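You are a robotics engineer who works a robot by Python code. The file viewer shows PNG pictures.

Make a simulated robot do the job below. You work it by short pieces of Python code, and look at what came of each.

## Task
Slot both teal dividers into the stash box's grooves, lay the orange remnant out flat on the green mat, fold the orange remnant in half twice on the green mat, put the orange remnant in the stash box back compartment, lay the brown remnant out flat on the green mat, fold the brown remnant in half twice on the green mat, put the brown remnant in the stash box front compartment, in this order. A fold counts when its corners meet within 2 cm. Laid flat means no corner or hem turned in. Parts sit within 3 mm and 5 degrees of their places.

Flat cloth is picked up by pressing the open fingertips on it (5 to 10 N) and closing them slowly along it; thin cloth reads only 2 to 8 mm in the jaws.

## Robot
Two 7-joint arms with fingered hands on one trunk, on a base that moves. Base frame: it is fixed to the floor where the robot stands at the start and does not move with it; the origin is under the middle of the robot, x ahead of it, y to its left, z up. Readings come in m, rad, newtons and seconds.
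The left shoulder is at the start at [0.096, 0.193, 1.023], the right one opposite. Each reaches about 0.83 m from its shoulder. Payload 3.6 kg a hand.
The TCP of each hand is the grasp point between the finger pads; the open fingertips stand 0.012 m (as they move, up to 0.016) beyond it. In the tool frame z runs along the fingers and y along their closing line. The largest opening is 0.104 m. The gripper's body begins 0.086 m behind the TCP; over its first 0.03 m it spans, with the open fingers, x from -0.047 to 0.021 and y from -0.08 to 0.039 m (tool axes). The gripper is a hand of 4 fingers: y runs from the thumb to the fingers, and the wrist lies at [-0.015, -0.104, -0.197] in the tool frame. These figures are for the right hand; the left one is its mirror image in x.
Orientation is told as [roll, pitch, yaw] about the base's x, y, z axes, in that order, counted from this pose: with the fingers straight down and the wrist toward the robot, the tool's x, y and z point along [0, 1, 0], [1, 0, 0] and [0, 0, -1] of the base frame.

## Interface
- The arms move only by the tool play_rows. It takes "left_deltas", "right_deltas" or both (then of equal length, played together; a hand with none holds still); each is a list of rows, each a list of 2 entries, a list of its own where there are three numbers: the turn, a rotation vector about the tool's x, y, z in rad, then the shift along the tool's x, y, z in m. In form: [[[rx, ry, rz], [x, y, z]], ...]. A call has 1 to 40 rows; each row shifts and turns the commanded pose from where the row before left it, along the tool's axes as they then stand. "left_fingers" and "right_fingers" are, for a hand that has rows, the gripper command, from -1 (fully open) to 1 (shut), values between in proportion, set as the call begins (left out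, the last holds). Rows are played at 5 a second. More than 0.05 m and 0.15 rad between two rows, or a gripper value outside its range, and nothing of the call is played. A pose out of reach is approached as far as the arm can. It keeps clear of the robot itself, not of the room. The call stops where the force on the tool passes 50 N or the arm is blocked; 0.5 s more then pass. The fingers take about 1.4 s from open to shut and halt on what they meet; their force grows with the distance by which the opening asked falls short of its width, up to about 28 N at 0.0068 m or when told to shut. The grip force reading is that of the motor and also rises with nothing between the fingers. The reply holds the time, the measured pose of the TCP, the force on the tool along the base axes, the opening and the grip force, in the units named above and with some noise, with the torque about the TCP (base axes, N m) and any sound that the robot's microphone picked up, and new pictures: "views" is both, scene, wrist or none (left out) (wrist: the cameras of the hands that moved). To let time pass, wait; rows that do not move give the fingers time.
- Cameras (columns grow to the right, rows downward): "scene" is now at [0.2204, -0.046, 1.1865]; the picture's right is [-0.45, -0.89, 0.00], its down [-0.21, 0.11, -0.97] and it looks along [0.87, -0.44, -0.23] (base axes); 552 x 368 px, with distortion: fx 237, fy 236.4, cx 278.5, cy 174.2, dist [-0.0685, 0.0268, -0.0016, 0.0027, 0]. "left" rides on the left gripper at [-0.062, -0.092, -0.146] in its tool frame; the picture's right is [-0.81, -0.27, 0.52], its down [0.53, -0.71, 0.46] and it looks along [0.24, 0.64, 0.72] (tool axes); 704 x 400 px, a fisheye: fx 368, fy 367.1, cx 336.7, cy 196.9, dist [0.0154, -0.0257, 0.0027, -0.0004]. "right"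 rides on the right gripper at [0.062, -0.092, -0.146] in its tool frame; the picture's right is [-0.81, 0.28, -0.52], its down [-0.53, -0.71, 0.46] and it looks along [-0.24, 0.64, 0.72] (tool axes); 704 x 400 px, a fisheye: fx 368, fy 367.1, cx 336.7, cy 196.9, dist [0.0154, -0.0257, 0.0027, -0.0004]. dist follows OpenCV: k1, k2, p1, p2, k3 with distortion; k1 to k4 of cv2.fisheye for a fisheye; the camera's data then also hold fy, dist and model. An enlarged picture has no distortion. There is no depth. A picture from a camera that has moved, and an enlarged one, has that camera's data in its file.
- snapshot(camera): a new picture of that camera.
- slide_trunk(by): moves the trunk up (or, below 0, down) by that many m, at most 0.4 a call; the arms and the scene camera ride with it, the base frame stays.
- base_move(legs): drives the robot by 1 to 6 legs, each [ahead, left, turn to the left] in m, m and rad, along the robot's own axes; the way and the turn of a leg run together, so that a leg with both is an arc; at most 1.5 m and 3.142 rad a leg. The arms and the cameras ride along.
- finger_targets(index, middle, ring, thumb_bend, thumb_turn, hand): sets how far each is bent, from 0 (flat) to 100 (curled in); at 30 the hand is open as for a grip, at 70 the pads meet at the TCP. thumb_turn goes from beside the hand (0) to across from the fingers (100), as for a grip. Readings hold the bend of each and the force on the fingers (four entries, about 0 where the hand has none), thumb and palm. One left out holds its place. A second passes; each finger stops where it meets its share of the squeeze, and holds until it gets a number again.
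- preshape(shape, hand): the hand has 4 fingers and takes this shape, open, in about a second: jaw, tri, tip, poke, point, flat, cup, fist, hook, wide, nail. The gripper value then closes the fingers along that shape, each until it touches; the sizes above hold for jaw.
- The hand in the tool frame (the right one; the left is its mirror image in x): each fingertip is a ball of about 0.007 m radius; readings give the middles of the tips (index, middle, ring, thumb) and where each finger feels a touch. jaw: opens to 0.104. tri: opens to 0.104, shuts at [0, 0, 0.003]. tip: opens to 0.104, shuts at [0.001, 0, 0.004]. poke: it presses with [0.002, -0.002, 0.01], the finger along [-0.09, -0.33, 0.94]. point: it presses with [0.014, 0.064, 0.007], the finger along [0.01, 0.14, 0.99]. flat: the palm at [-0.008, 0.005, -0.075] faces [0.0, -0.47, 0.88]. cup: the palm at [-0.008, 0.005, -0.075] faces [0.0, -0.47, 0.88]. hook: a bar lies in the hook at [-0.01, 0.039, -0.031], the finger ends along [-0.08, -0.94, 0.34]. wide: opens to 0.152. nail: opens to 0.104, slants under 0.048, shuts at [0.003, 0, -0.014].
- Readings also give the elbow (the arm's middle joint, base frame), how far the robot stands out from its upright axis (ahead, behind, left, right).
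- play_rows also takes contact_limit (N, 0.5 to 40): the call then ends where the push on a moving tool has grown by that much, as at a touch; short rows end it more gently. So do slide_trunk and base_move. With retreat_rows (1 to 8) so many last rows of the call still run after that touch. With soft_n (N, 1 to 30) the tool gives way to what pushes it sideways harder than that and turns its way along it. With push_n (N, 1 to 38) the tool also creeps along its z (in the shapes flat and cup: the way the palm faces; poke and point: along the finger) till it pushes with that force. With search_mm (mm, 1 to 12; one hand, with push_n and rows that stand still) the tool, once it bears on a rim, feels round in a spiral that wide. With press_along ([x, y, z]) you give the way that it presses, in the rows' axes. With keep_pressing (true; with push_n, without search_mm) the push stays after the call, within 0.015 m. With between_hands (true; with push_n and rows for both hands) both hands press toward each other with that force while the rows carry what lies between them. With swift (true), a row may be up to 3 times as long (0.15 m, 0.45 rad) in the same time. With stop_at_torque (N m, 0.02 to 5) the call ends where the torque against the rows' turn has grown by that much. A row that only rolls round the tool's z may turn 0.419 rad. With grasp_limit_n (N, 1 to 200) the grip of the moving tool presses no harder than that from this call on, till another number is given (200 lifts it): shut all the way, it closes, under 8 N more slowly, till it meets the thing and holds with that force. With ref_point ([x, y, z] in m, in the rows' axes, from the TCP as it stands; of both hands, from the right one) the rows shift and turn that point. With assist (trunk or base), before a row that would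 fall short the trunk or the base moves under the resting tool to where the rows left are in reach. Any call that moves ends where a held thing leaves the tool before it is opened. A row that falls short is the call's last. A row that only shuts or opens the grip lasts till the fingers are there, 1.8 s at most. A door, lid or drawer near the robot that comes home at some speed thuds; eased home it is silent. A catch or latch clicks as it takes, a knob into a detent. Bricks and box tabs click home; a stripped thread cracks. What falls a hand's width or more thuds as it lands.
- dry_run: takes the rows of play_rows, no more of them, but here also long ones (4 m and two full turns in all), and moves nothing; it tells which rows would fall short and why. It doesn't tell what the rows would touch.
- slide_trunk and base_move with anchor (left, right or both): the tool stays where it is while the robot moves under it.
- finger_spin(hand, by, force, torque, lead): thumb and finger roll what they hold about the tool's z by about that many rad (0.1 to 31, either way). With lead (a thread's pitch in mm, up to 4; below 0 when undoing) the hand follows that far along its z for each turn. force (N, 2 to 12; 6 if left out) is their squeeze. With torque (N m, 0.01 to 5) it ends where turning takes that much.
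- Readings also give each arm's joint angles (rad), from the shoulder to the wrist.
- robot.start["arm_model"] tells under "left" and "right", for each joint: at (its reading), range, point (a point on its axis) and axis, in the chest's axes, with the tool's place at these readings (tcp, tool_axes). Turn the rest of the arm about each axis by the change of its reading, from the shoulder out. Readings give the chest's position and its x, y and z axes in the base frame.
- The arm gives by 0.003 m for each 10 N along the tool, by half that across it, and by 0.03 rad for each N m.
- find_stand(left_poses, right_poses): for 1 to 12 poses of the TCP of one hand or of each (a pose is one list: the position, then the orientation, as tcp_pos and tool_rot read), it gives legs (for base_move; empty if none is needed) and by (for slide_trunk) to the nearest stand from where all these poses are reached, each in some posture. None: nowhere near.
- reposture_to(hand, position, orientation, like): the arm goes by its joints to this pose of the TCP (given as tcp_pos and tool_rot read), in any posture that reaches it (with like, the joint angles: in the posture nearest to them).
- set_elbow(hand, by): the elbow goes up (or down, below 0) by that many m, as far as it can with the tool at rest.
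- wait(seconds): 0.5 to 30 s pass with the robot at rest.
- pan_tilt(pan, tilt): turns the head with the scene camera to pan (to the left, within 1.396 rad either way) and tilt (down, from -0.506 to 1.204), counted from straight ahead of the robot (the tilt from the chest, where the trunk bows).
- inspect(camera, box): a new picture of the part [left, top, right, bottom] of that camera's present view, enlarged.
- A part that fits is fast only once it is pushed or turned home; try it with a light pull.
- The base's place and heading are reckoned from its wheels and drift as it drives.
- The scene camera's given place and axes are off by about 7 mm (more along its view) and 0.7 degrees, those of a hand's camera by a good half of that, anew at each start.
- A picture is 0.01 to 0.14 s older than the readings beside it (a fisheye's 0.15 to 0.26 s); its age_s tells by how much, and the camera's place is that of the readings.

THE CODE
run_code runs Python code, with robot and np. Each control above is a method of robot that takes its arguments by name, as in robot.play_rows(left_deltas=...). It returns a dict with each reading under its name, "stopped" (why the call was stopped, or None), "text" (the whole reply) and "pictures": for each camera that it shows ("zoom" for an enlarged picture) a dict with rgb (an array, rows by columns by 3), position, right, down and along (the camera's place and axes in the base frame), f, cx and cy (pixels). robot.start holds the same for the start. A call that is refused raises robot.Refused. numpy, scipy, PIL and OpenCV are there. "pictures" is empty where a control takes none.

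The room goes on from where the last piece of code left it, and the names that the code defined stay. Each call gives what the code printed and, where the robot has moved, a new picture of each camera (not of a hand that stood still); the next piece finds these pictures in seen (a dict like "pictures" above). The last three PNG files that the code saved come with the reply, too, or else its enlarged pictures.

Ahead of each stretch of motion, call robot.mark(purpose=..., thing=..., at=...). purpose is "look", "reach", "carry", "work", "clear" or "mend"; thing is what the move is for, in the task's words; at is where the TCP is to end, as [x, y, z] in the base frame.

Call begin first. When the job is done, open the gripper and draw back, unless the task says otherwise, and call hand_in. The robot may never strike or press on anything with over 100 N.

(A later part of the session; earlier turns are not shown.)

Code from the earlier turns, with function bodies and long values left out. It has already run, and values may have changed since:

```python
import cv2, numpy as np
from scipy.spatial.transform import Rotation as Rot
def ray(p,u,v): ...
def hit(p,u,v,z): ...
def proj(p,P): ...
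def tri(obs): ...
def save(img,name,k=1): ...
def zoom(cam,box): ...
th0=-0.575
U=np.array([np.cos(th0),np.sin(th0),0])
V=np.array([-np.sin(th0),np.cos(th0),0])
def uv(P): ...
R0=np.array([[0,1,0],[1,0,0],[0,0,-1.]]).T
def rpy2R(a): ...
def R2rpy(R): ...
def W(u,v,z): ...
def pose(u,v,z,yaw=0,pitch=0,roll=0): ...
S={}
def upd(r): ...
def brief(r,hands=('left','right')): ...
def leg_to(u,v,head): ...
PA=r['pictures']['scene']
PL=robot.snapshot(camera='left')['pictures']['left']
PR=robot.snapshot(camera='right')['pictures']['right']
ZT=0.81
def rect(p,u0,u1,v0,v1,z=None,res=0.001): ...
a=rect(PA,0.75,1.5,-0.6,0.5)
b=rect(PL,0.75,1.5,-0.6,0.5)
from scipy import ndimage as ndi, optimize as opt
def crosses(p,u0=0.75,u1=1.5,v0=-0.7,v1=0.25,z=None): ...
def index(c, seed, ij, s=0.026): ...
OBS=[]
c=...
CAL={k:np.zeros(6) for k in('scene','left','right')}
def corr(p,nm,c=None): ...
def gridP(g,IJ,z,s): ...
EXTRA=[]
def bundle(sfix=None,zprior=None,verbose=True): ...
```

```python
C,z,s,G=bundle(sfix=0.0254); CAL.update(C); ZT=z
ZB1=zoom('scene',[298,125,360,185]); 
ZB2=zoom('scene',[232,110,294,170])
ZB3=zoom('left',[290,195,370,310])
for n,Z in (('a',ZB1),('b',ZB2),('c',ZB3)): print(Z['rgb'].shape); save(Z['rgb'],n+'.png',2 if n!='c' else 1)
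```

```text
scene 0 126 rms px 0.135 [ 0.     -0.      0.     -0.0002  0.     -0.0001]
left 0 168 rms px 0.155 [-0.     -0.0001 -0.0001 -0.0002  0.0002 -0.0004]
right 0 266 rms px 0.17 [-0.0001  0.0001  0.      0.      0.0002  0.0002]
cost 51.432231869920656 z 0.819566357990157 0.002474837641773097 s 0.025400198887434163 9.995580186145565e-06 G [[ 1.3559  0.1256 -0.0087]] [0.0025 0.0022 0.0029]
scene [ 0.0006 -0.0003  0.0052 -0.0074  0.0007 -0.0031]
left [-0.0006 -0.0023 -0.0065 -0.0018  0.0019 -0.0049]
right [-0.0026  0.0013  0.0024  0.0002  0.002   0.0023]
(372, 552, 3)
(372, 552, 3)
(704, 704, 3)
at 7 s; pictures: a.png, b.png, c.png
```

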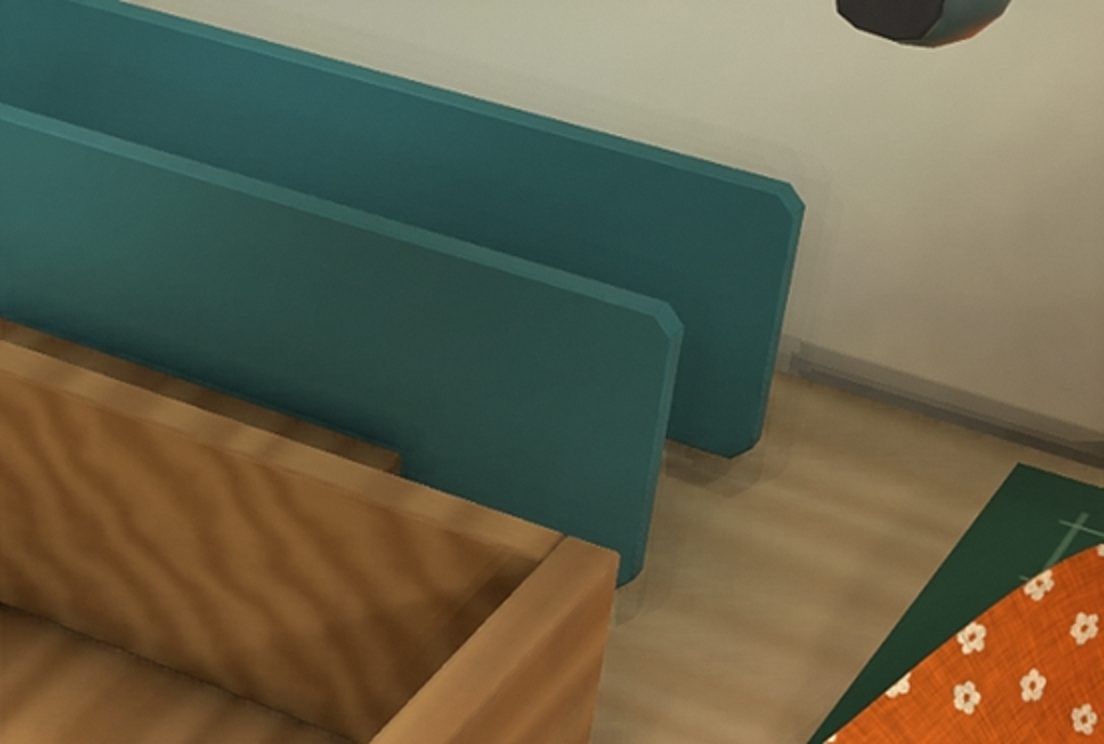

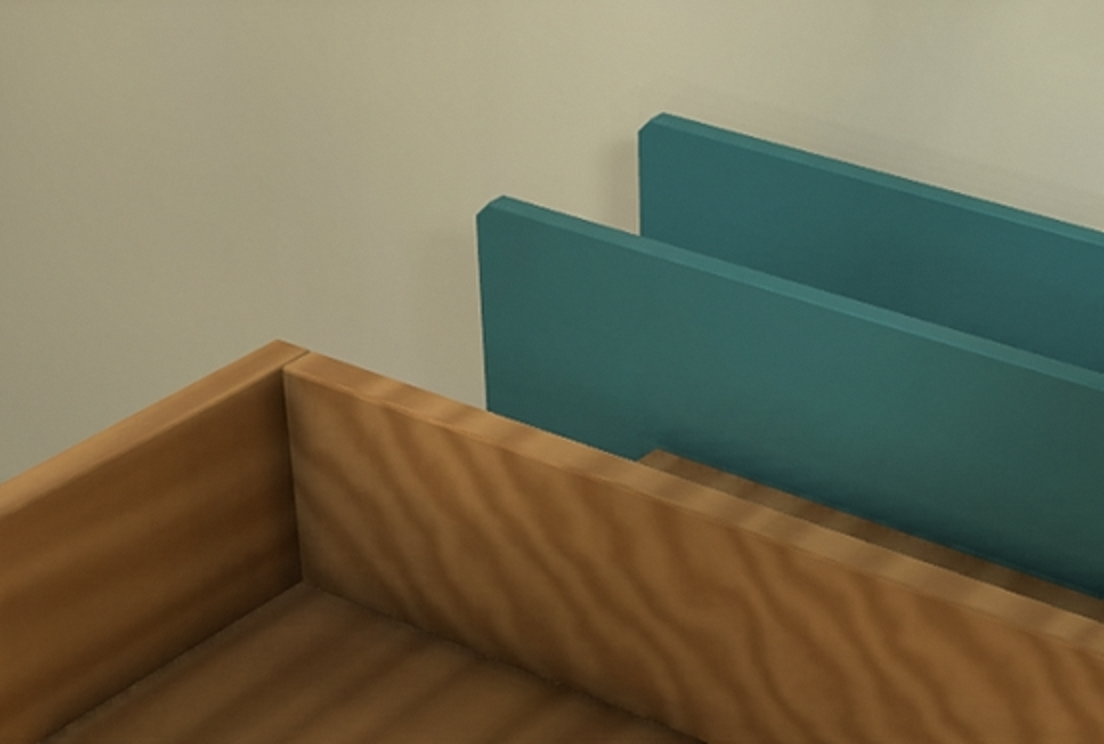

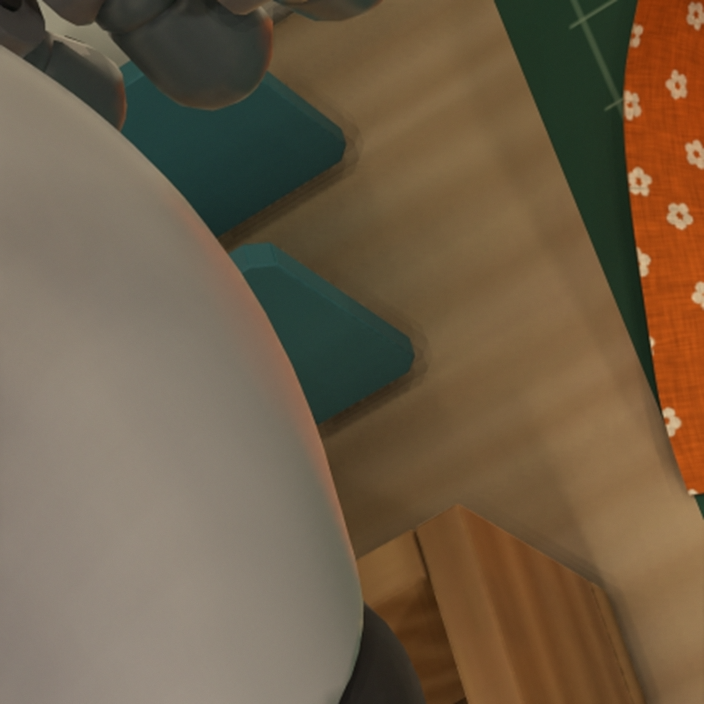

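```python
print(ZB3['along'],PL['along'],ZB3['f'],ZB3['cx'],ZB3['cy'])
def cz(Z,parent,nm):
    q=corr(parent,nm); M=np.stack([parent['right'],parent['down'],parent['along']],1); M2=np.stack([q['right'],q['down'],q['along']],1)
    D=M2@np.linalg.inv(M); o=dict(Z); o['position']=q['position']
    for k in('right','down','along'): o[k]=D@Z[k]
    return o
a1=cz(ZB1,PA,'scene');a2=cz(ZB2,PA,'scene');l3=cz(ZB3,PL,'left')
def h2(x): return (x-0.5)/2
for n,a,b in [('d1 top',(655,317),(245,271)),('d1 ch',(668,339),(275,267)),('d1 bot',(634,578),(412,366)),('d2 bot',(731,458),(330,177)),('boxBR',(618,553),(459,505)),('boxBRin',(567,535),(415,531))]:
    X,e=tri([(a1,h2(a[0]),h2(a[1])),(l3,*b)]);print(n,uv(X),e)
    if n=='d1 top': zd=X[2]
    if n=='boxBR': zb=X[2]
for n,p,a in [('d1 R front',a1,(655,317)),('d1 R back',a1,(668,301)),('d1 L front',a2,(491,206)),('d1 L back',a2,(505,196)),('d2 R front',a1,(779,194)),('d2 R back',a1,(791,182)),('d2 L front',a2,(651,121)),('d2 L back',a2,(662,113))]:
    print(n,uv(hit(p,h2(a[0]),h2(a[1]),zd)))
for n,p,a in [('BL out',a2,(277,339)),('BL in',a2,(284,369)),('BR out',a1,(618,553))]:
    print(n,uv(hit(p,h2(a[0]),h2(a[1]),zb)))
print('mat',uv(hit(a1,h2(1018),h2(463),ZT)))
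```

```text
[ 0.6748 -0.1439 -0.7239] [ 0.6748 -0.1439 -0.7239] 2167.4 393.5 11.5
d1 top [1.2642 0.1903 0.8898] [0.0008, 0.0008]
d1 ch [1.2642 0.1865 0.8859] [0.0, 0.0]
d1 bot [1.26   0.1847 0.8369] [0.0008, 0.0008]
d2 bot [1.317  0.1888 0.8341] [0.0021, 0.0021]
boxBR [1.202  0.1681 0.88  ] [0.0001, 0.0001]
boxBRin [1.2016 0.1773 0.8804] [0.0001, 0.0001]
d1 R front [1.2637 0.1894 0.8898]
d1 R back [1.2708 0.1899 0.8898]
d1 L front [1.2661 0.4195 0.8898]
d1 L back [1.2721 0.4204 0.8898]
d2 R front [1.3241 0.1893 0.8898]
d2 R back [1.3305 0.1893 0.8898]
d2 L front [1.3259 0.4197 0.8898]
d2 L back [1.3314 0.4205 0.8898]
BL out [1.2044 0.4275 0.88  ]
BL in [1.1948 0.4169 0.88  ]
BR out [1.2021 0.1682 0.88  ]
mat [1.373  0.1426 0.8196]
at 7 s; pictures: none, as the robot has not moved
```

```python
o,d=ray(a1,h2(400),h2(452)); t=(1.263-o@U)/(d@U); print('rack top',uv(o+t*d))
from scipy.spatial.transform import Slerp
def cur(h): return np.array(S[h+'_tcp_pos']),rpy2R(S[h+'_tool_rot'])
def Rt(yaw=0,pitch=0,roll=0):
    # yaw from the table's depth direction; pitch>0: fingers lean forward (tool y up); roll about tool y
    return Rot.from_euler('z',th0+yaw).as_matrix()@R0@Rot.from_rotvec([-pitch,0,0]).as_matrix()@Rot.from_rotvec([0,roll,0]).as_matrix()
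print(Rt(0,0.3)[:,2]@U)
def sample(start,wps,n=None,step=0.035,rstep=0.11,rnd=0.03,ease=True):
    Ps=[start[0]]+[np.array(w[0],float) for w in wps]; Rs=[start[1]]
    for w in wps: Rs.append(Rs[-1] if w[1] is None else w[1])
    L=[max(np.linalg.norm(Ps[i+1]-Ps[i]),Rot.from_matrix(Rs[i].T@Rs[i+1]).magnitude()*step/rstep,1e-6) for i in range(len(wps))]
    cs=np.r_[0,np.cumsum(L)]; tot=cs[-1]
    if n is None: n=max(1,int(np.ceil(tot/step*(1.25 if ease else 1))))
    t=np.linspace(0,1,n+1)[1:]
    if ease: t=t-0.24*np.sin(2*np.pi*t)/(2*np.pi)
    sl=Slerp(cs,Rot.from_matrix(np.array(Rs))); Ps=np.array(Ps); out=[]
    for s_ in t*tot:
        s_=min(s_,tot); w=min(rnd,s_,tot-s_); ss=s_+np.linspace(-w,w,9)
        out.append((np.array([np.interp(ss,cs,Ps[:,k]).mean() for k in range(3)]),sl(s_).as_matrix()))
    return out
def torows(start,poses):
    p,R=start; rows=[]
    for q,Q in poses:
        rows.append([list(map(float,Rot.from_matrix(R.T@Q).as_rotvec())),list(map(float,R.T@(q-p)))]); p,R=q,Q
    return rows
def mk(L=None,R=None,n=None,hold=0,**kw):
    a={h:w for h,w in(('left',L),('right',R)) if w is not None}
    if n is None: n=max(len(sample(cur(h),w,**kw)) for h,w in a.items())
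    return {h+'_deltas':torows(cur(h),sample(cur(h),w,n=n,**kw))+[[[0,0,0],[0,0,0]]]*hold for h,w in a.items()}
def play(**k):
    r=upd(robot.play_rows(**k)); brief(r,[h for h in('left','right') if h+'_deltas' in k])
    ex=[l for l in r['text'].split('\n') if not l.startswith(('left_','right_','t:','trunk','robot x','stands','chest','head'))]
    if ex: print('>>',ex)
    return r
def go(L=None,R=None,n=None,hold=0,step=0.035,rstep=0.11,rnd=0.03,ease=True,**k):
    return play(**mk(L,R,n,hold,step=step,rstep=rstep,rnd=rnd,ease=ease),**k)
def dry(L=None,R=None,**kw):
    print(robot.dry_run(**mk(L,R,**kw))['text'])
def mark(p,t,at): robot.mark(purpose=p,thing=t,at=[float(x) for x in at])
def grip(o): return float(np.clip(1-o/0.052,-1,1))
def snap(c): 
    return corr(robot.snapshot(camera=c)['pictures'][c],c)
def zm(c,box,parent=None):
    parent=parent or robot.snapshot(camera=c)['pictures'][c]
    return cz(zoom(c,box),parent.get('raw',parent),c)
RD=Rt(-0.009)
dry(L=[(W(1.268,0.305,0.95),RD),(W(1.268,0.305,0.874),RD)])
dry(L=[(W(1.328,0.305,0.97),RD),(W(1.328,0.305,0.874),RD)])
dry(L=[(W(1.268,0.305,0.97),RD),(W(1.0,0.3,0.97),RD),(W(1.0,0.3,0.87),RD)])
```

```text
rack top [1.263  0.2359 0.845 ]
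0.29552020666133955
every row is in reach
left fingertips at the last pose, as now bent (base frame): [[1.276, -0.47, 0.871], [1.286, -0.456, 0.87], [1.296, -0.442, 0.874], [1.182, -0.4, 0.872]]
every row is in reach
left fingertips at the last pose, as now bent (base frame): [[1.326, -0.503, 0.871], [1.336, -0.489, 0.87], [1.346, -0.475, 0.874], [1.232, -0.433, 0.872]]
every row is in reach
left fingertips at the last pose, as now bent (base frame): [[1.049, -0.328, 0.867], [1.059, -0.314, 0.866], [1.069, -0.301, 0.87], [0.954, -0.258, 0.868]]
at 7 s; pictures: scene
```

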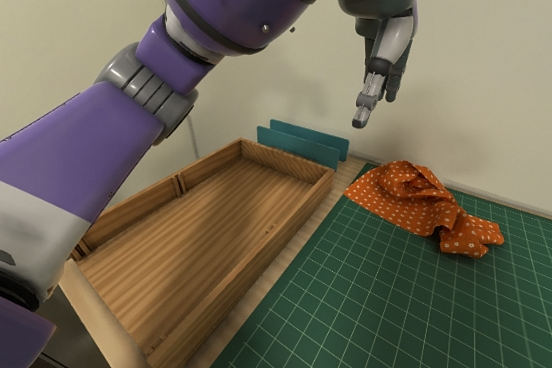

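```python
G1=zm('scene',[150,165,210,205],PA);G2=zm('scene',[240,210,300,250],PA);G3=zm('scene',[50,225,170,368],PA)
for n,Z in (('a',G1),('b',G2),('c',G3)): save(Z['rgb'],n+'.png',2)
```

```text
at 7 s; pictures: a.png, b.png, c.png
```

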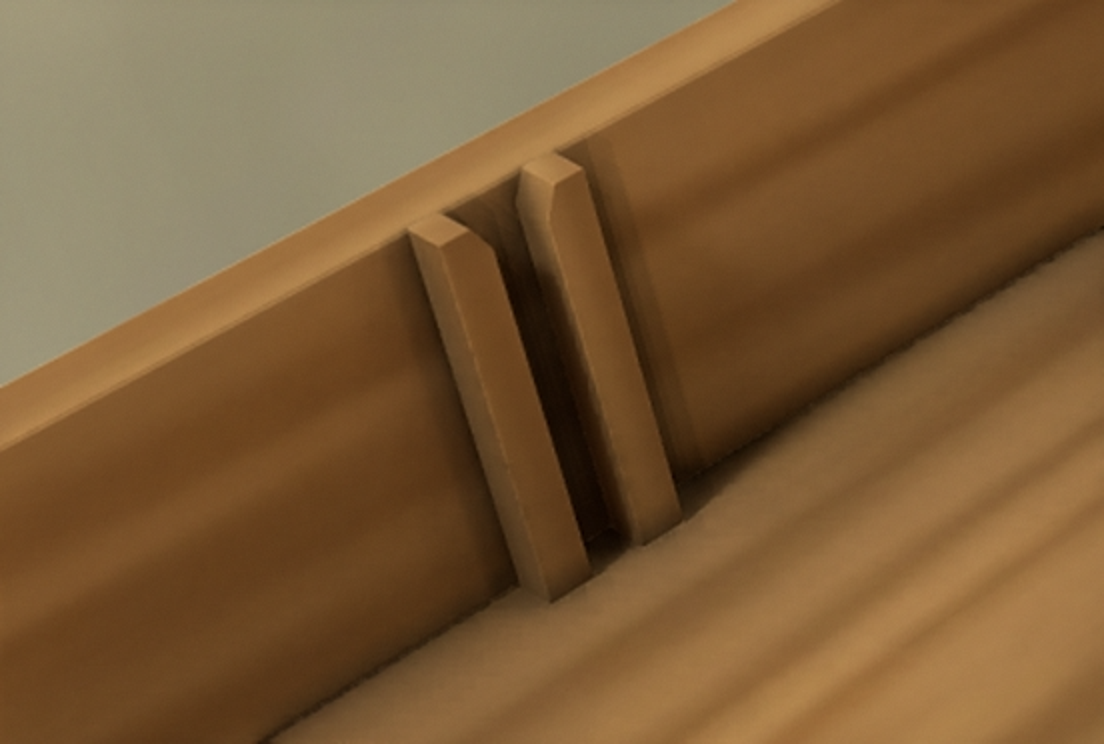

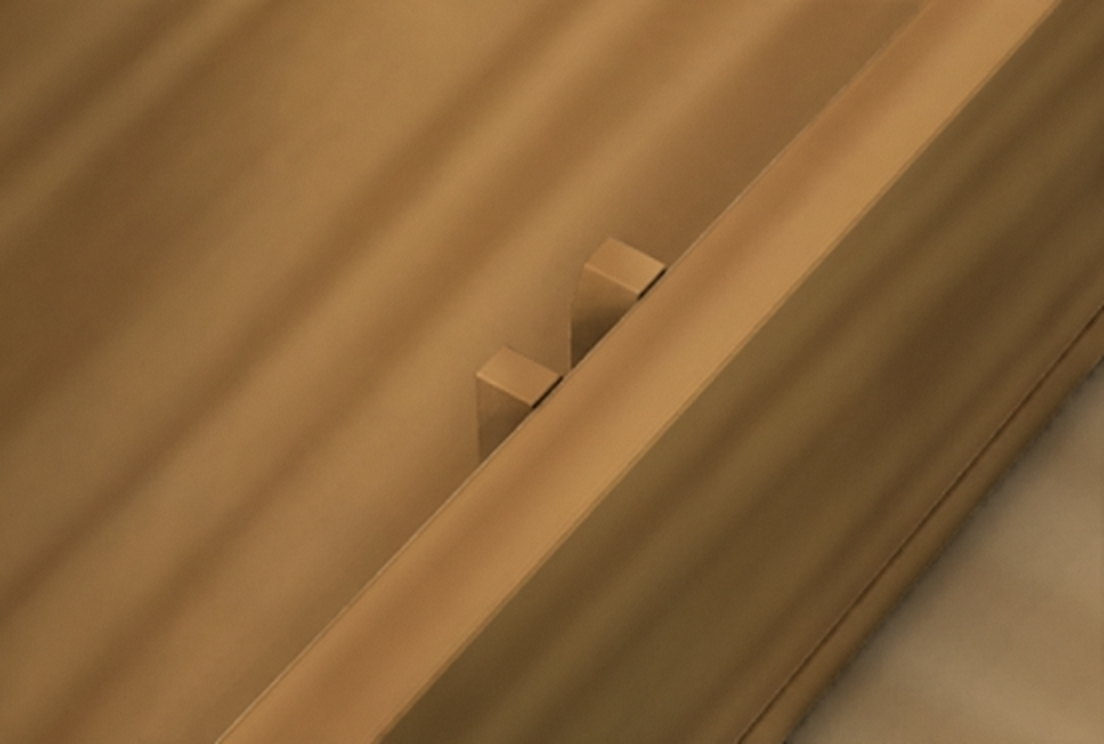

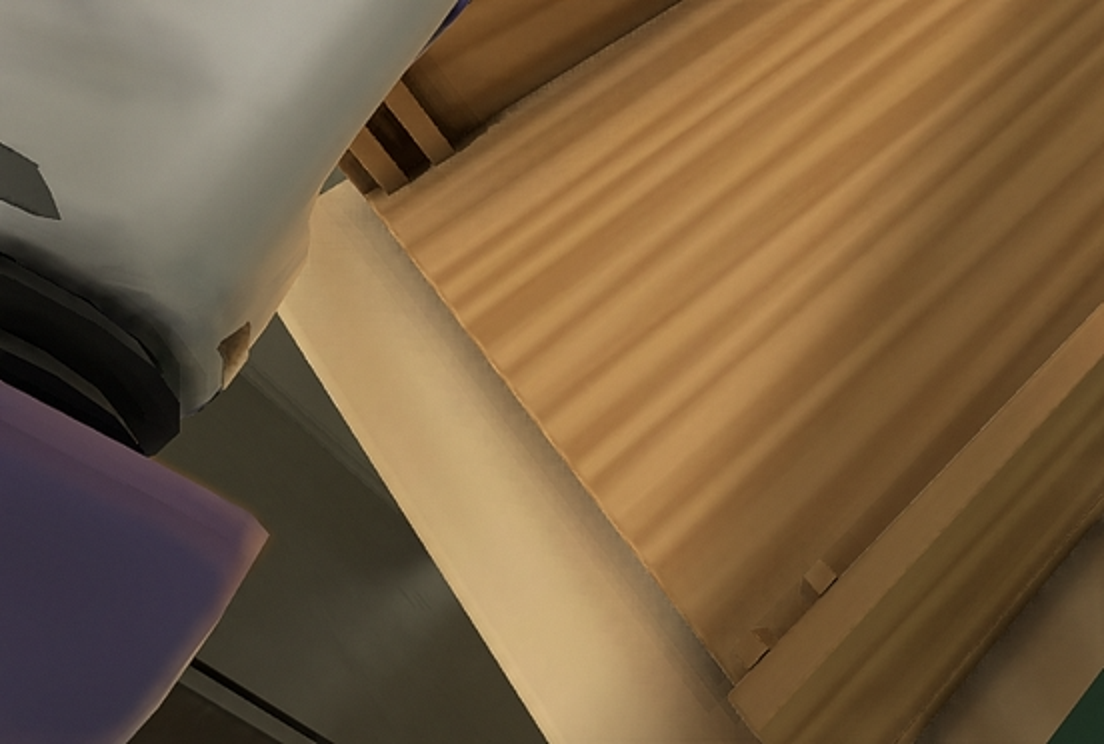

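```python
for n,p,a in [('L rib1 wall front',G1,(408,229)),('L rib1 wall back',G1,(441,213)),('L rib1 tip back',G1,(469,231)),('L rib2 tip front',G1,(554,185)),('L rib2 wall back',G1,(553,151)),
   ('R rib1 tip front',G2,(477,373)),('R rib1 tip back',G2,(505,346)),('R rib2 tip front',G2,(584,265)),('R rib2 tip back',G2,(610,238)),('R wall in a',G2,(217,743)),('R wall in b',G2,(930,0)),('R wall out',G2,(372,743)),
   ('L wall in a',G1,(0,449)),('L wall in b',G1,(838,0)),('FR in',G3,(728,697)),('FR rib2 front',G3,(804,575)),('FR rib2 back',G3,(821,559))]:
    print(n,uv(hit(p,h2(a[0]),h2(a[1]),zb)))
for zf in (0.825,0.828):
  for n,p,a in [('L rib1 foot f',G1,(552,602)),('L rib1 foot b',G1,(592,577)),('L rib2 foot f',G1,(642,546)),('L rib2 foot b',G1,(681,521)),('FL rib1 b',G3,(410,181)),('FL rib2 f',G3,(436,165)),('floor back L',a2,(303,583))]:
    print(zf,n,uv(hit(p,h2(a[0]),h2(a[1]),zf)))
mark('reach','teal divider',W(1.268,0.305,0.872))
r=go(L=[(W(1.255,0.295,0.975),RD),(W(1.268,0.305,0.925),RD)],left_fingers=grip(0.036))
```

```text
L rib1 wall front [0.9938 0.4196 0.88  ]
L rib1 wall back [0.9977 0.4193 0.88  ]
L rib1 tip back [0.9974 0.4138 0.88  ]
L rib2 tip front [1.0083 0.4137 0.88  ]
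L rib2 wall back [1.0124 0.4195 0.88  ]
R rib1 tip front [0.9919 0.1853 0.88  ]
R rib1 tip back [0.9955 0.1851 0.88  ]
R rib2 tip front [1.0063 0.185  0.88  ]
R rib2 tip back [1.01  0.185 0.88 ]
R wall in a [0.9523 0.1794 0.88  ]
R wall in b [1.0497 0.1784 0.88  ]
R wall out [0.9588 0.17   0.88  ]
L wall in a [0.9463 0.4198 0.88  ]
L wall in b [1.0517 0.4189 0.88  ]
FR in [0.7955 0.1806 0.88  ]
FR rib2 front [0.8148 0.187  0.88  ]
FR rib2 back [0.8184 0.1868 0.88  ]
0.825 L rib1 foot f [0.9962 0.4185 0.825 ]
0.825 L rib1 foot b [1.0017 0.4185 0.825 ]
0.825 L rib2 foot f [1.0088 0.4184 0.825 ]
0.825 L rib2 foot b [1.0144 0.4185 0.825 ]
0.825 FL rib1 b [0.808  0.4206 0.825 ]
0.825 FL rib2 f [0.8152 0.4205 0.825 ]
0.825 floor back L [1.1999 0.4224 0.825 ]
0.828 L rib1 foot f [0.9944 0.4149 0.828 ]
0.828 L rib1 foot b [0.9999 0.4149 0.828 ]
0.828 L rib2 foot f [1.0069 0.4149 0.828 ]
0.828 L rib2 foot b [1.0125 0.4149 0.828 ]
0.828 FL rib1 b [0.808 0.417 0.828]
0.828 FL rib2 f [0.8151 0.4169 0.828 ]
0.828 floor back L [1.1963 0.4188 0.828 ]
t 9.5 stopped None base [0.49, -0.3396, -0.567] chest [0.5527, -0.3852, 1.0312]
left uv [1.2688 0.3064 0.9236] rot [-0.001, 0.001, -0.584] F [0.0, 0.4, -0.4] M [0.02, -0.01, 0.0] open 0.0357 gf 0.1 ff [0.0, 0.1, 0.0, 0.0, 0.0, 0.0] elb [0.9037 0.3976 1.017 ] q [2.133, 0.885, -1.089, 1.319, 1.176, -1.358, 0.356]
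>> ["left joints allow a turn about the tool's z of: [1.047, -1.745]"]
at 9 s; pictures: scene, left
```

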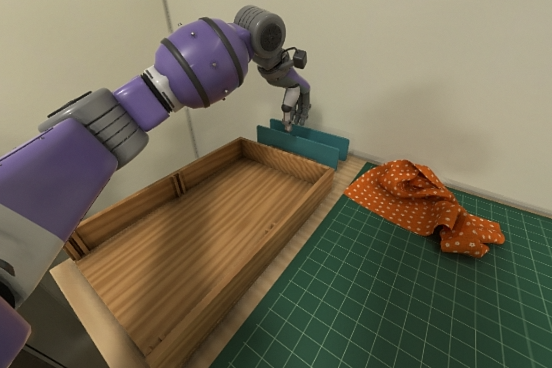

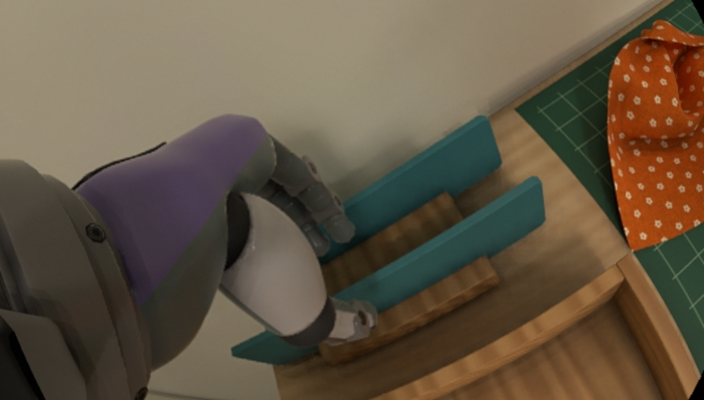

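```python
PL2=snap('left'); PS2=snap('scene')
H1=zm('left',[450,105,570,230],PL2);H2=zm('left',[215,300,335,400],PL2);H3=zm('scene',[240,20,350,150],PS2)
save(H1['rgb'],'a.png');save(H2['rgb'],'b.png');save(H3['rgb'],'c.png',2)
print(S['left_fingertips'])
```

```text
[[-0.0053, 0.0249, 0.0047], [0.0109, 0.0253, 0.0043], [0.0269, 0.0261, -0.0003], [-0.0002, -0.0261, 0.0034]]
at 9 s; pictures: a.png, b.png, c.png
```

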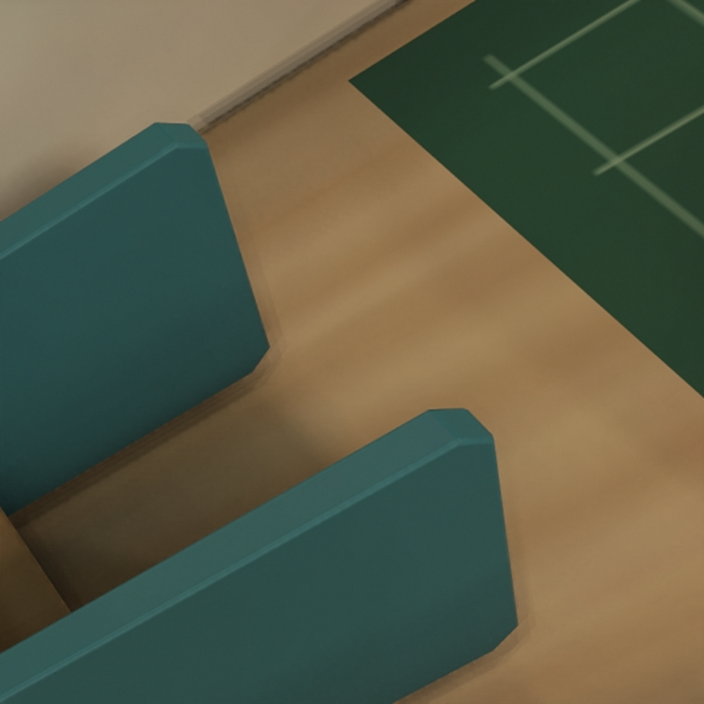

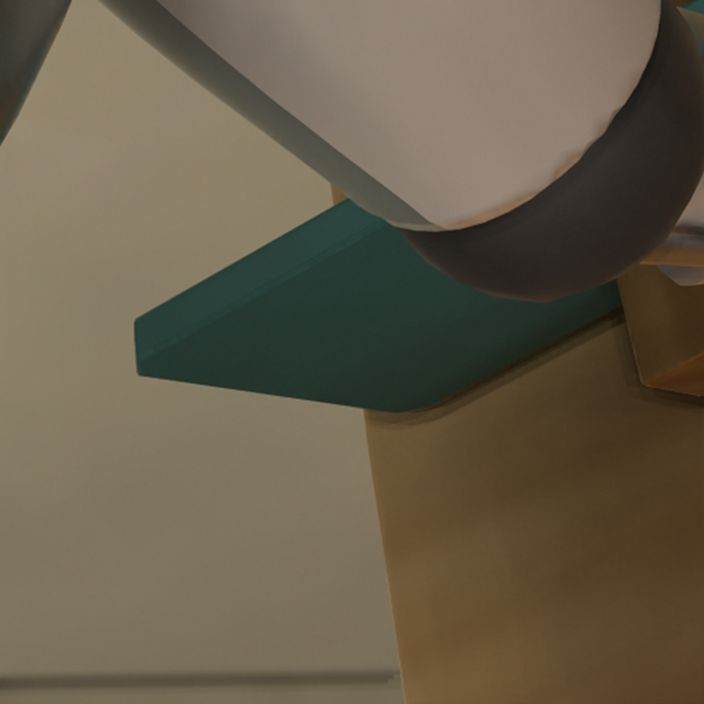

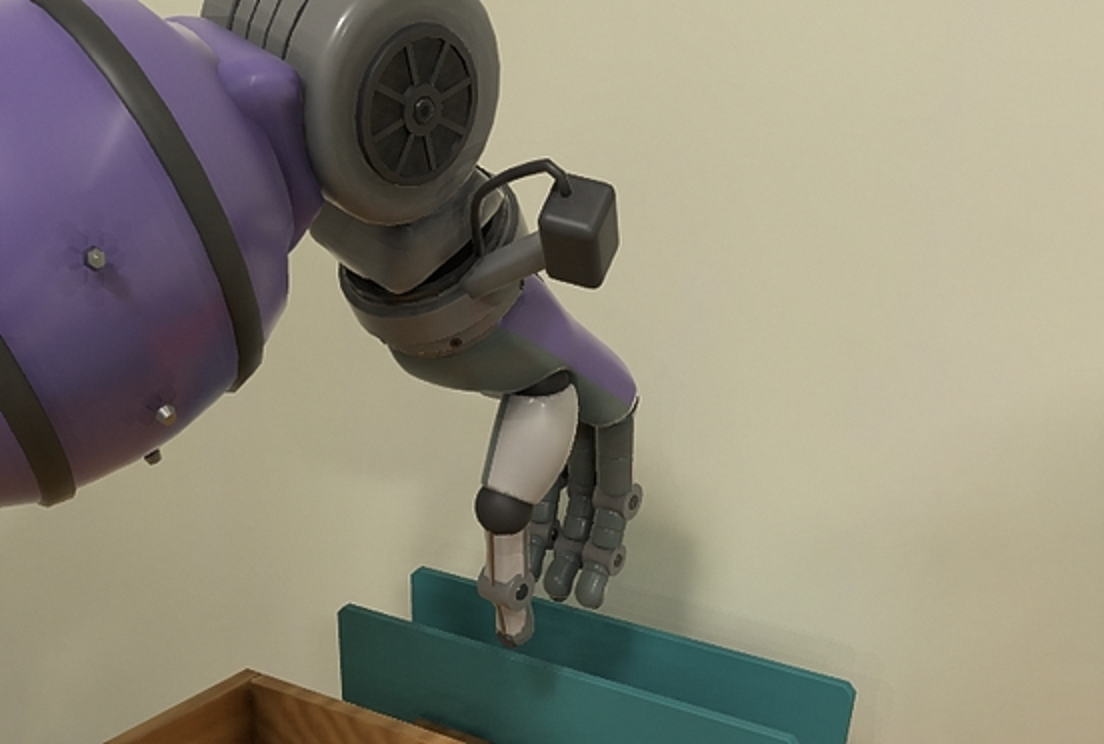

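```python
for n,a,b,c in [('d1 top',(655,317),(245,271),(455,440)),('d1 ch',(668,339),(275,267),(494,437)),('d1 bot',(634,578),(412,366),(518,626)),('d2 bot',(731,458),(330,177),(252,373))]:
    X,e=tri([(a1,h2(a[0]),h2(a[1])),(l3,*b),(H1,*c)]);print(n,uv(X),e, uv(tri([(l3,*b),(H1,*c)])[0]))
print('d2 top',uv(tri([(a1,h2(779),h2(194)),(H1,178,146)])[0]))
X,e=tri([(a2,h2(505),h2(196)),(H2,135,321)]);print('d1 L back',uv(X),e)
X,e=tri([(a1,h2(1018),h2(463)),(H1,348,80)]);print('mat',uv(X),e)
print('wall/table edge',uv(hit(H1,205,133,ZT)),uv(hit(H1,412,0,ZT)))
p,R=cur('left'); print(proj(H3,[p+R@np.array(t) for t in S['left_fingertips']])*2)
print(proj(PL2,[p+R@np.array(t) for t in S['left_fingertips']]))
```

```text
d1 top [1.268  0.1926 0.8862] [0.0018, 0.0009, 0.001] [1.2681 0.1934 0.8852]
d1 ch [1.2676 0.1885 0.8827] [0.0012, 0.0009, 0.0009] [1.2682 0.1889 0.8808]
d1 bot [1.2667 0.1883 0.8301] [0.0025, 0.0018, 0.0015] [1.2673 0.1894 0.8268]
d2 bot [1.3247 0.1923 0.8276] [0.0031, 0.0024, 0.0012] [1.324  0.1938 0.8274]
d2 top [1.3275 0.1916 0.8867]
d1 L back [1.2727 0.4207 0.8894] [0.0002, 0.0002]
mat [1.3756 0.1443 0.8166] [0.0016, 0.0016]
wall/table edge [1.3793 0.1701 0.8196] [1.3793 0.1296 0.8196]
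[[588.5769 587.5928]
 [557.9617 578.3722]
 [529.2802 560.3664]
 [516.2    620.2121]]
[[337.7005 225.9792]
 [314.0678 239.4762]
 [287.3533 248.9672]
 [356.5211 310.1271]]
at 9 s; pictures: none, as the robot has not moved
```

```python
r=go(L=[(W(1.2705,0.306,0.868),RD)],step=0.02)
Z1_=[[[0,0,0],[0,0,0]]]
r=play(left_deltas=Z1_,left_fingers=1)
print(S['left_fingertips'])
```

```text
t 10.6 stopped None base [0.49, -0.3396, -0.567] chest [0.5528, -0.3851, 1.0312]
left uv [1.2701 0.3063 0.8693] rot [-0.001, 0.0, -0.584] F [-0.4, 0.2, -0.1] M [0.01, 0.01, 0.03] open 0.0357 gf 0.1 ff [0.0, 0.1, 0.1, 0.1, 0.0, 0.1] elb [0.8989 0.4018 0.9917] q [2.014, 0.909, -1.094, 1.363, 1.136, -1.253, 0.389]
>> ["left joints allow a turn about the tool's z of: [1.047, -1.745]"]
t 12.6 stopped None base [0.49, -0.3396, -0.567] chest [0.5527, -0.3852, 1.0312]
left uv [1.2709 0.3058 0.8688] rot [-0.001, -0.001, -0.584] F [0.2, 0.2, 0.1] M [-0.04, 0.03, -0.08] open 0.0004 gf 28.4 ff [16.7, 6.1, 4.1, 0.0, 26.1, 0.0] elb [0.8975 0.3975 0.9917] q [2.016, 0.908, -1.093, 1.361, 1.138, -1.253, 0.386]
left_touch [[-0.0073, 0.0014, 0.0039], [0.0101, 0.0008, 0.0033], [0.028, 0.0013, 0.0013], [-0.0011, -0.0045, 0.0019]]
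>> ["left joints allow a turn about the tool's z of: [1.047, -1.745]"]
[[-0.0073, 0.0061, 0.0039], [0.0108, 0.0055, 0.0026], [0.0278, 0.0053, -0.0001], [-0.0011, -0.009, 0.0028]]
at 13 s; pictures: scene, left
```

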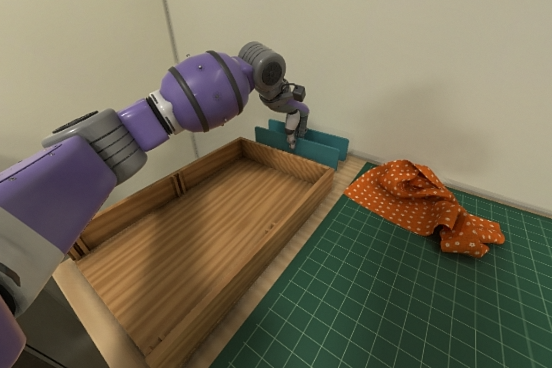

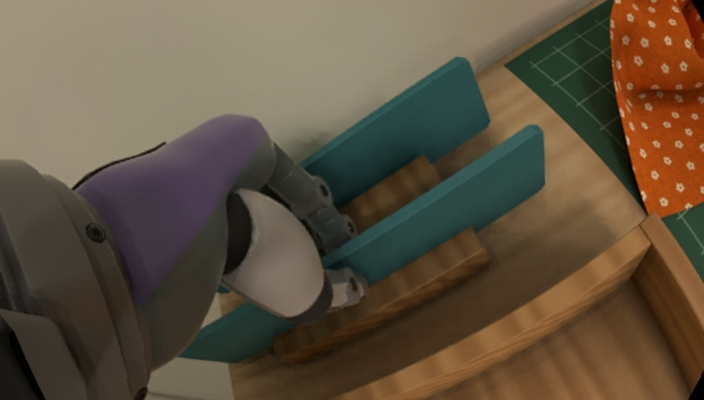

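```python
PL3=snap('left'); J1=zm('left',[470,105,570,205],PL3)
mark('carry','teal divider',W(1.003,0.30,0.87))
r=go(L=[(W(1.2705,0.306,0.965),RD),(W(1.02,0.30,0.965),RD),(W(1.004,0.30,0.94),RD)],step=0.03,rnd=0.025)
print(S['left_fingertips'])
PL4=snap('left'); PS4=snap('scene')
```

```text
t 16.5 stopped stopped in row 16 (left hand): the held thing left the tool; the commanded pose is now the measured one base [0.49, -0.3396, -0.567] chest [0.5509, -0.3843, 1.0358]
left uv [1.0053 0.3003 0.9427] rot [0.001, 0.0, -0.583] F [0.8, 0.0, -1.0] M [0.02, -0.01, 0.01] open 0.0 gf 28.5 ff [0.0, 0.0, 0.0, 0.0, 0.0, 0.1] elb [0.6873 0.4831 1.0395] q [2.042, 1.655, -0.934, 2.363, 1.492, -1.4, 0.726]
heard thud
>> ["left joints allow a turn about the tool's z of: [2.967, -0.698]", 'heard: thud', 'stopped in row 16 (left hand): the held thing left the tool; the commanded pose is now the measured one']
[[-0.0067, 0.0038, 0.004], [0.0089, 0.0026, 0.0034], [0.0274, -0.0018, -0.0023], [-0.0007, 0.0004, -0.0003]]
at 17 s; pictures: scene, left, 041_zoom.png
```

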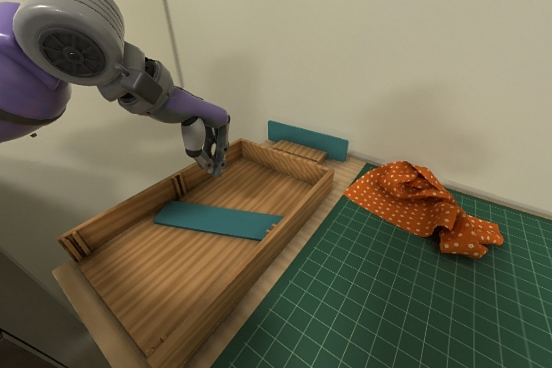

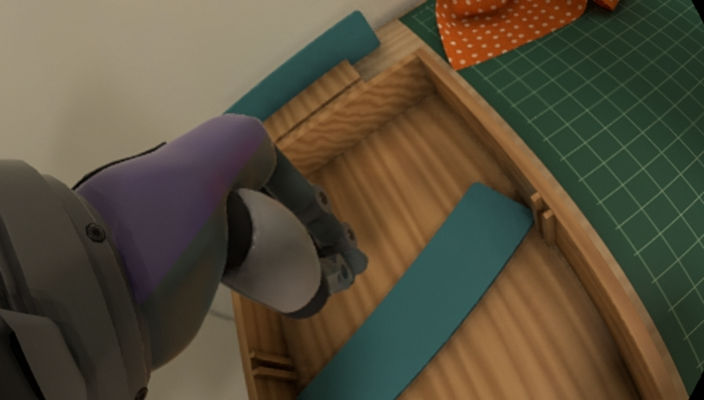

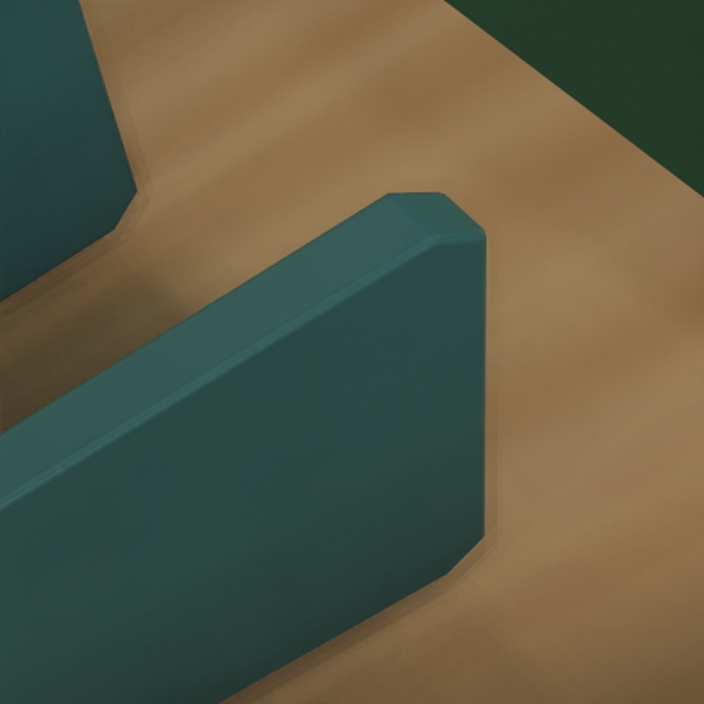

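```python
def addobs(p,st=0,g=None,minn=12):
    nm=p['nm']; c,px=crosses(p); g=G[st] if g is None else g
    a=g[2]; e1=np.array([np.cos(a),np.sin(a)]); e2=np.array([-np.sin(a),np.cos(a)])
    f=np.stack([(g[:2]-c)@e1,(g[:2]-c)@e2],1)/s; IJ=np.round(f); d=f-IJ
    ok=(np.abs(d).max(1)<0.25)&(IJ.min(1)>=0)
    if ok.sum()<minn: print('few',ok.sum()); return
    H,m=cv2.findHomography(c[ok],IJ[ok],cv2.RANSAC,0.04); k=np.nonzero(ok)[0][m.ravel()>0]
    print(nm,len(c),len(k),'mean off mm',d[k].mean(0)*s*1000)
    OBS.append((nm,p['raw'],px[k],IJ[k],st))
addobs(PL4);addobs(PS4);addobs(PS2);addobs(PL2,minn=6)
C,z,s_,G_=bundle()
K1=zm('scene',[140,185,220,240],PS4);K2=zm('scene',[225,200,305,255],PS4);K3=zm('left',[440,160,580,280],PL4)
save(K1['rgb'],'a.png',2);save(K2['rgb'],'b.png',2);save(K3['rgb'],'c.png')
```

```text
left 173 78 mean off mm [-0.0734 -2.0217]
scene 265 126 mean off mm [-0.0212 -0.0488]
scene 253 125 mean off mm [0.0109 0.0053]
left 19 7 mean off mm [ 0.4657 -3.8536]
scene 0 126 rms px 0.135 [ 0.     -0.     -0.     -0.0001  0.     -0.    ]
left 0 168 rms px 0.159 [-0.0001 -0.0001  0.0006 -0.0004  0.0004  0.0007]
right 0 266 rms px 0.17 [-0.0001  0.0001  0.     -0.0001  0.0002  0.0003]
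left 0 78 rms px 0.148 [ 0.0003  0.0009 -0.0001 -0.0011 -0.0006 -0.0002]
scene 0 126 rms px 0.142 [ 0.      0.      0.     -0.      0.0001  0.    ]
scene 0 125 rms px 0.132 [-0.     -0.      0.     -0.     -0.     -0.0001]
left 0 7 rms px 0.115 [-0.0002 -0.0008 -0.0006  0.0016  0.0002 -0.0009]
cost 98.2975282304765 z 0.8163698700770713 0.0026784951258984418 s 0.025584612773178046 6.534313666059274e-05 G [[ 1.36    0.1265 -0.0103]] [0.0027 0.002  0.002 ]
scene [-0.0004 -0.      0.0063 -0.0076  0.0021 -0.0024]
left [-0.0009 -0.0025 -0.0062 -0.0003  0.0011 -0.0047]
right [-0.002   0.0018  0.0029 -0.0006  0.0027  0.0033]
at 17 s; pictures: a.png, b.png, c.png
```

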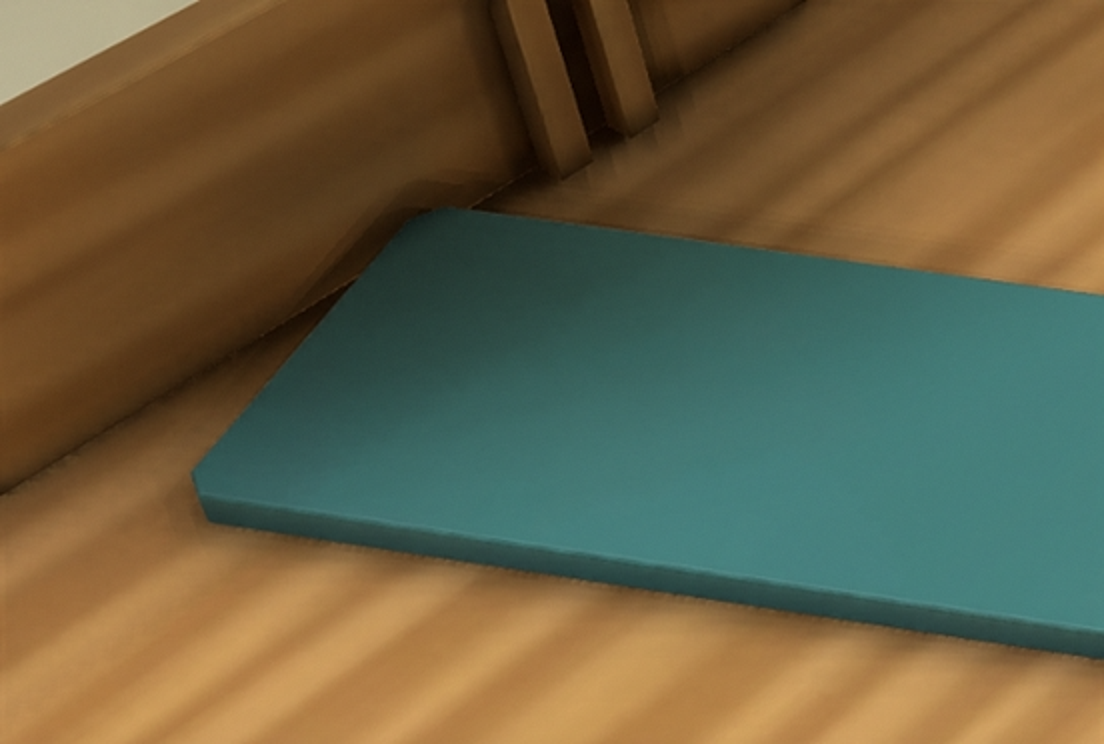

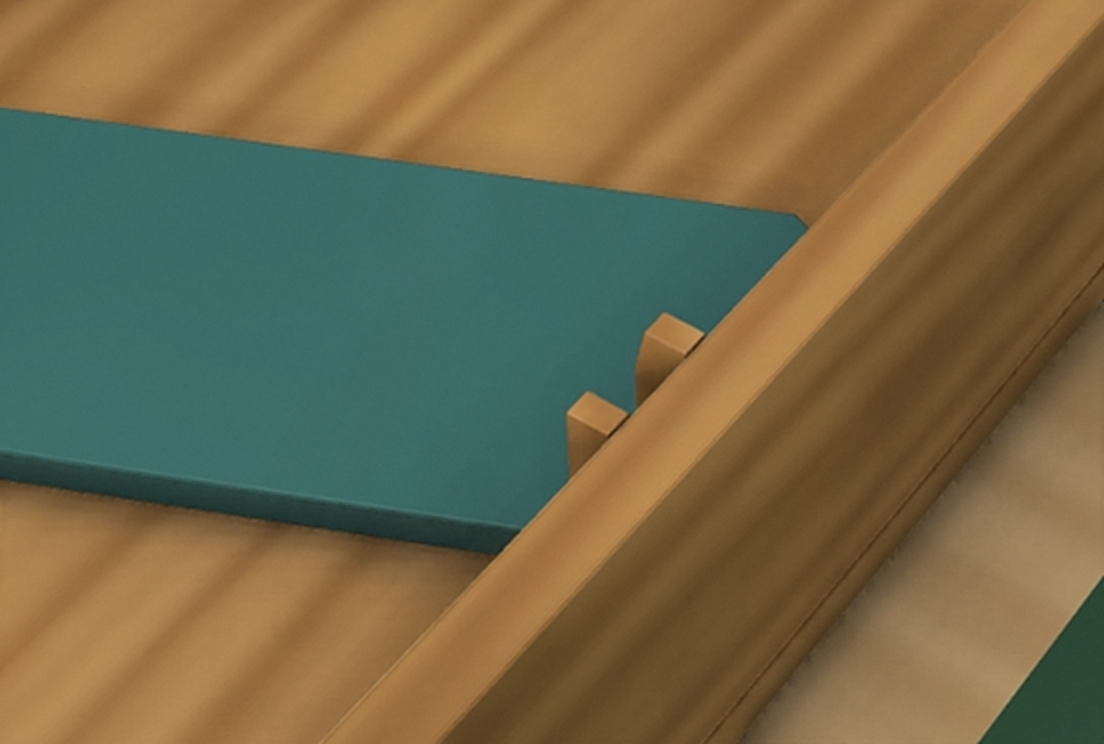

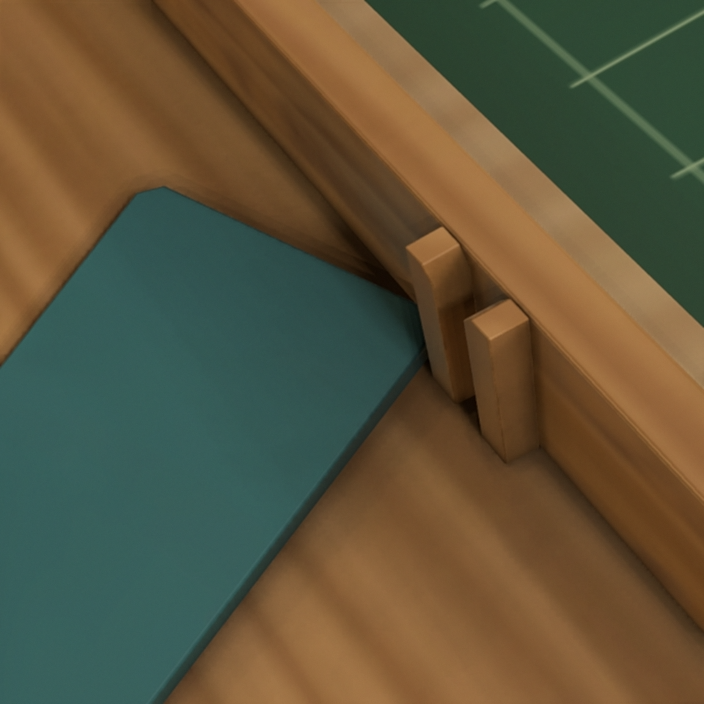

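```python
CAL.update(C);ZT=z;s=s_;G=G_
def zm(c,box,parent=None):
    parent=parent or robot.snapshot(camera=c)['pictures'][c]; parent=parent.get('raw',parent)
    Z=zoom(c,box); o=cz(Z,parent,c); o['rz']=(Z,parent,c); return o
def fix(p): return dict(cz(*p['rz']),rz=p['rz']) if 'rz' in p else corr(p['raw'],p['nm'])
PL4=fix(PL4);PS4=fix(PS4)
K1=zm('scene',[140,185,220,240],PS4);K2=zm('scene',[225,200,305,255],PS4);K3=zm('left',[440,160,580,280],PL4)
for n,a,b in [('far R corner',(795,213),(134,195)),('rib1 tip front',(567,411),(490,340)),('rib1 tip back',(586,392),(465,321)),('rib2 tip front',(645,332),(428,263)),('rib2 tip back',(664,313),(406,245))]:
    X,e=tri([(K2,h2(a[0]),h2(a[1])),(K3,*b)]);print(n,uv(X),e)
for zt in (0.829,0.832):
    c=[uv(hit(p,h2(a[0]),h2(a[1]),zt)) for p,a in [(K1,(203,495)),(K1,(447,207)),(K2,(795,213)),(K2,(524,528)),(K1,(192,472)),(K1,(413,217))]]
    print(zt,np.array(c)); print('len',np.linalg.norm(c[1]-c[2]),'wid',np.linalg.norm(c[0]-c[1]),'ctr',(c[0]+c[2])/2,'ang',np.arctan2(c[2][0]-c[1][0],c[1][1]-c[2][1]))
print(uv(hit(K3,134,195,0.83)),uv(hit(K3,0,368,0.83)),uv(hit(K3,150,703,0.83)),uv(hit(K3,424,345,0.83)),'rib foot',uv(hit(K3,507,462,0.824)))
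def P6(p,R): return [float(x) for x in p]+[float(x) for x in R2rpy(R)]
for pit in (1.56,):
    x=robot.find_stand(left_poses=[P6(W(0.81,0.3,0.94),Rt(0,pit)),P6(W(0.81,0.3,0.88),Rt(0,pit)),P6(W(0.86,0.3,0.94),Rt(0,0.8))]);print(x['text'])
```

```text
far R corner [1.0752 0.2099 0.8288] [0.0003, 0.0003]
rib1 tip front [0.9944 0.188  0.8759] [0.0002, 0.0002]
rib1 tip back [0.999  0.1886 0.8747] [0.0004, 0.0004]
rib2 tip front [1.0087 0.1873 0.8767] [0.0003, 0.0003]
rib2 tip back [1.0132 0.1878 0.8758] [0.0005, 0.0005]
0.829 [[0.923  0.3974 0.829 ]
 [0.9793 0.4227 0.829 ]
 [1.0746 0.2098 0.829 ]
 [1.0082 0.2071 0.829 ]
 [0.9247 0.4028 0.829 ]
 [0.9749 0.425  0.829 ]]
len 0.23322305293363071 wid 0.06169588650776532 ctr [0.9988 0.3036 0.829 ] ang 0.42082408303228264
0.832 [[0.9219 0.394  0.832 ]
 [0.9777 0.4191 0.832 ]
 [1.0721 0.2082 0.832 ]
 [1.0063 0.2055 0.832 ]
 [0.9235 0.3993 0.832 ]
 [0.9733 0.4213 0.832 ]]
len 0.23103107484079977 wid 0.061116029457007504 ctr [0.997  0.3011 0.832 ] ang 0.42082408303228225
[1.0748 0.21   0.83  ] [1.0558 0.2519 0.83  ] [0.9844 0.2598 0.83  ] [1.0172 0.1864 0.83  ] rib foot [0.9947 0.1876 0.824 ]
legs: []
by: 0.2
at 17 s; pictures: scene, 049_zoom.png, 050_zoom.png, 051_zoom.png
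```

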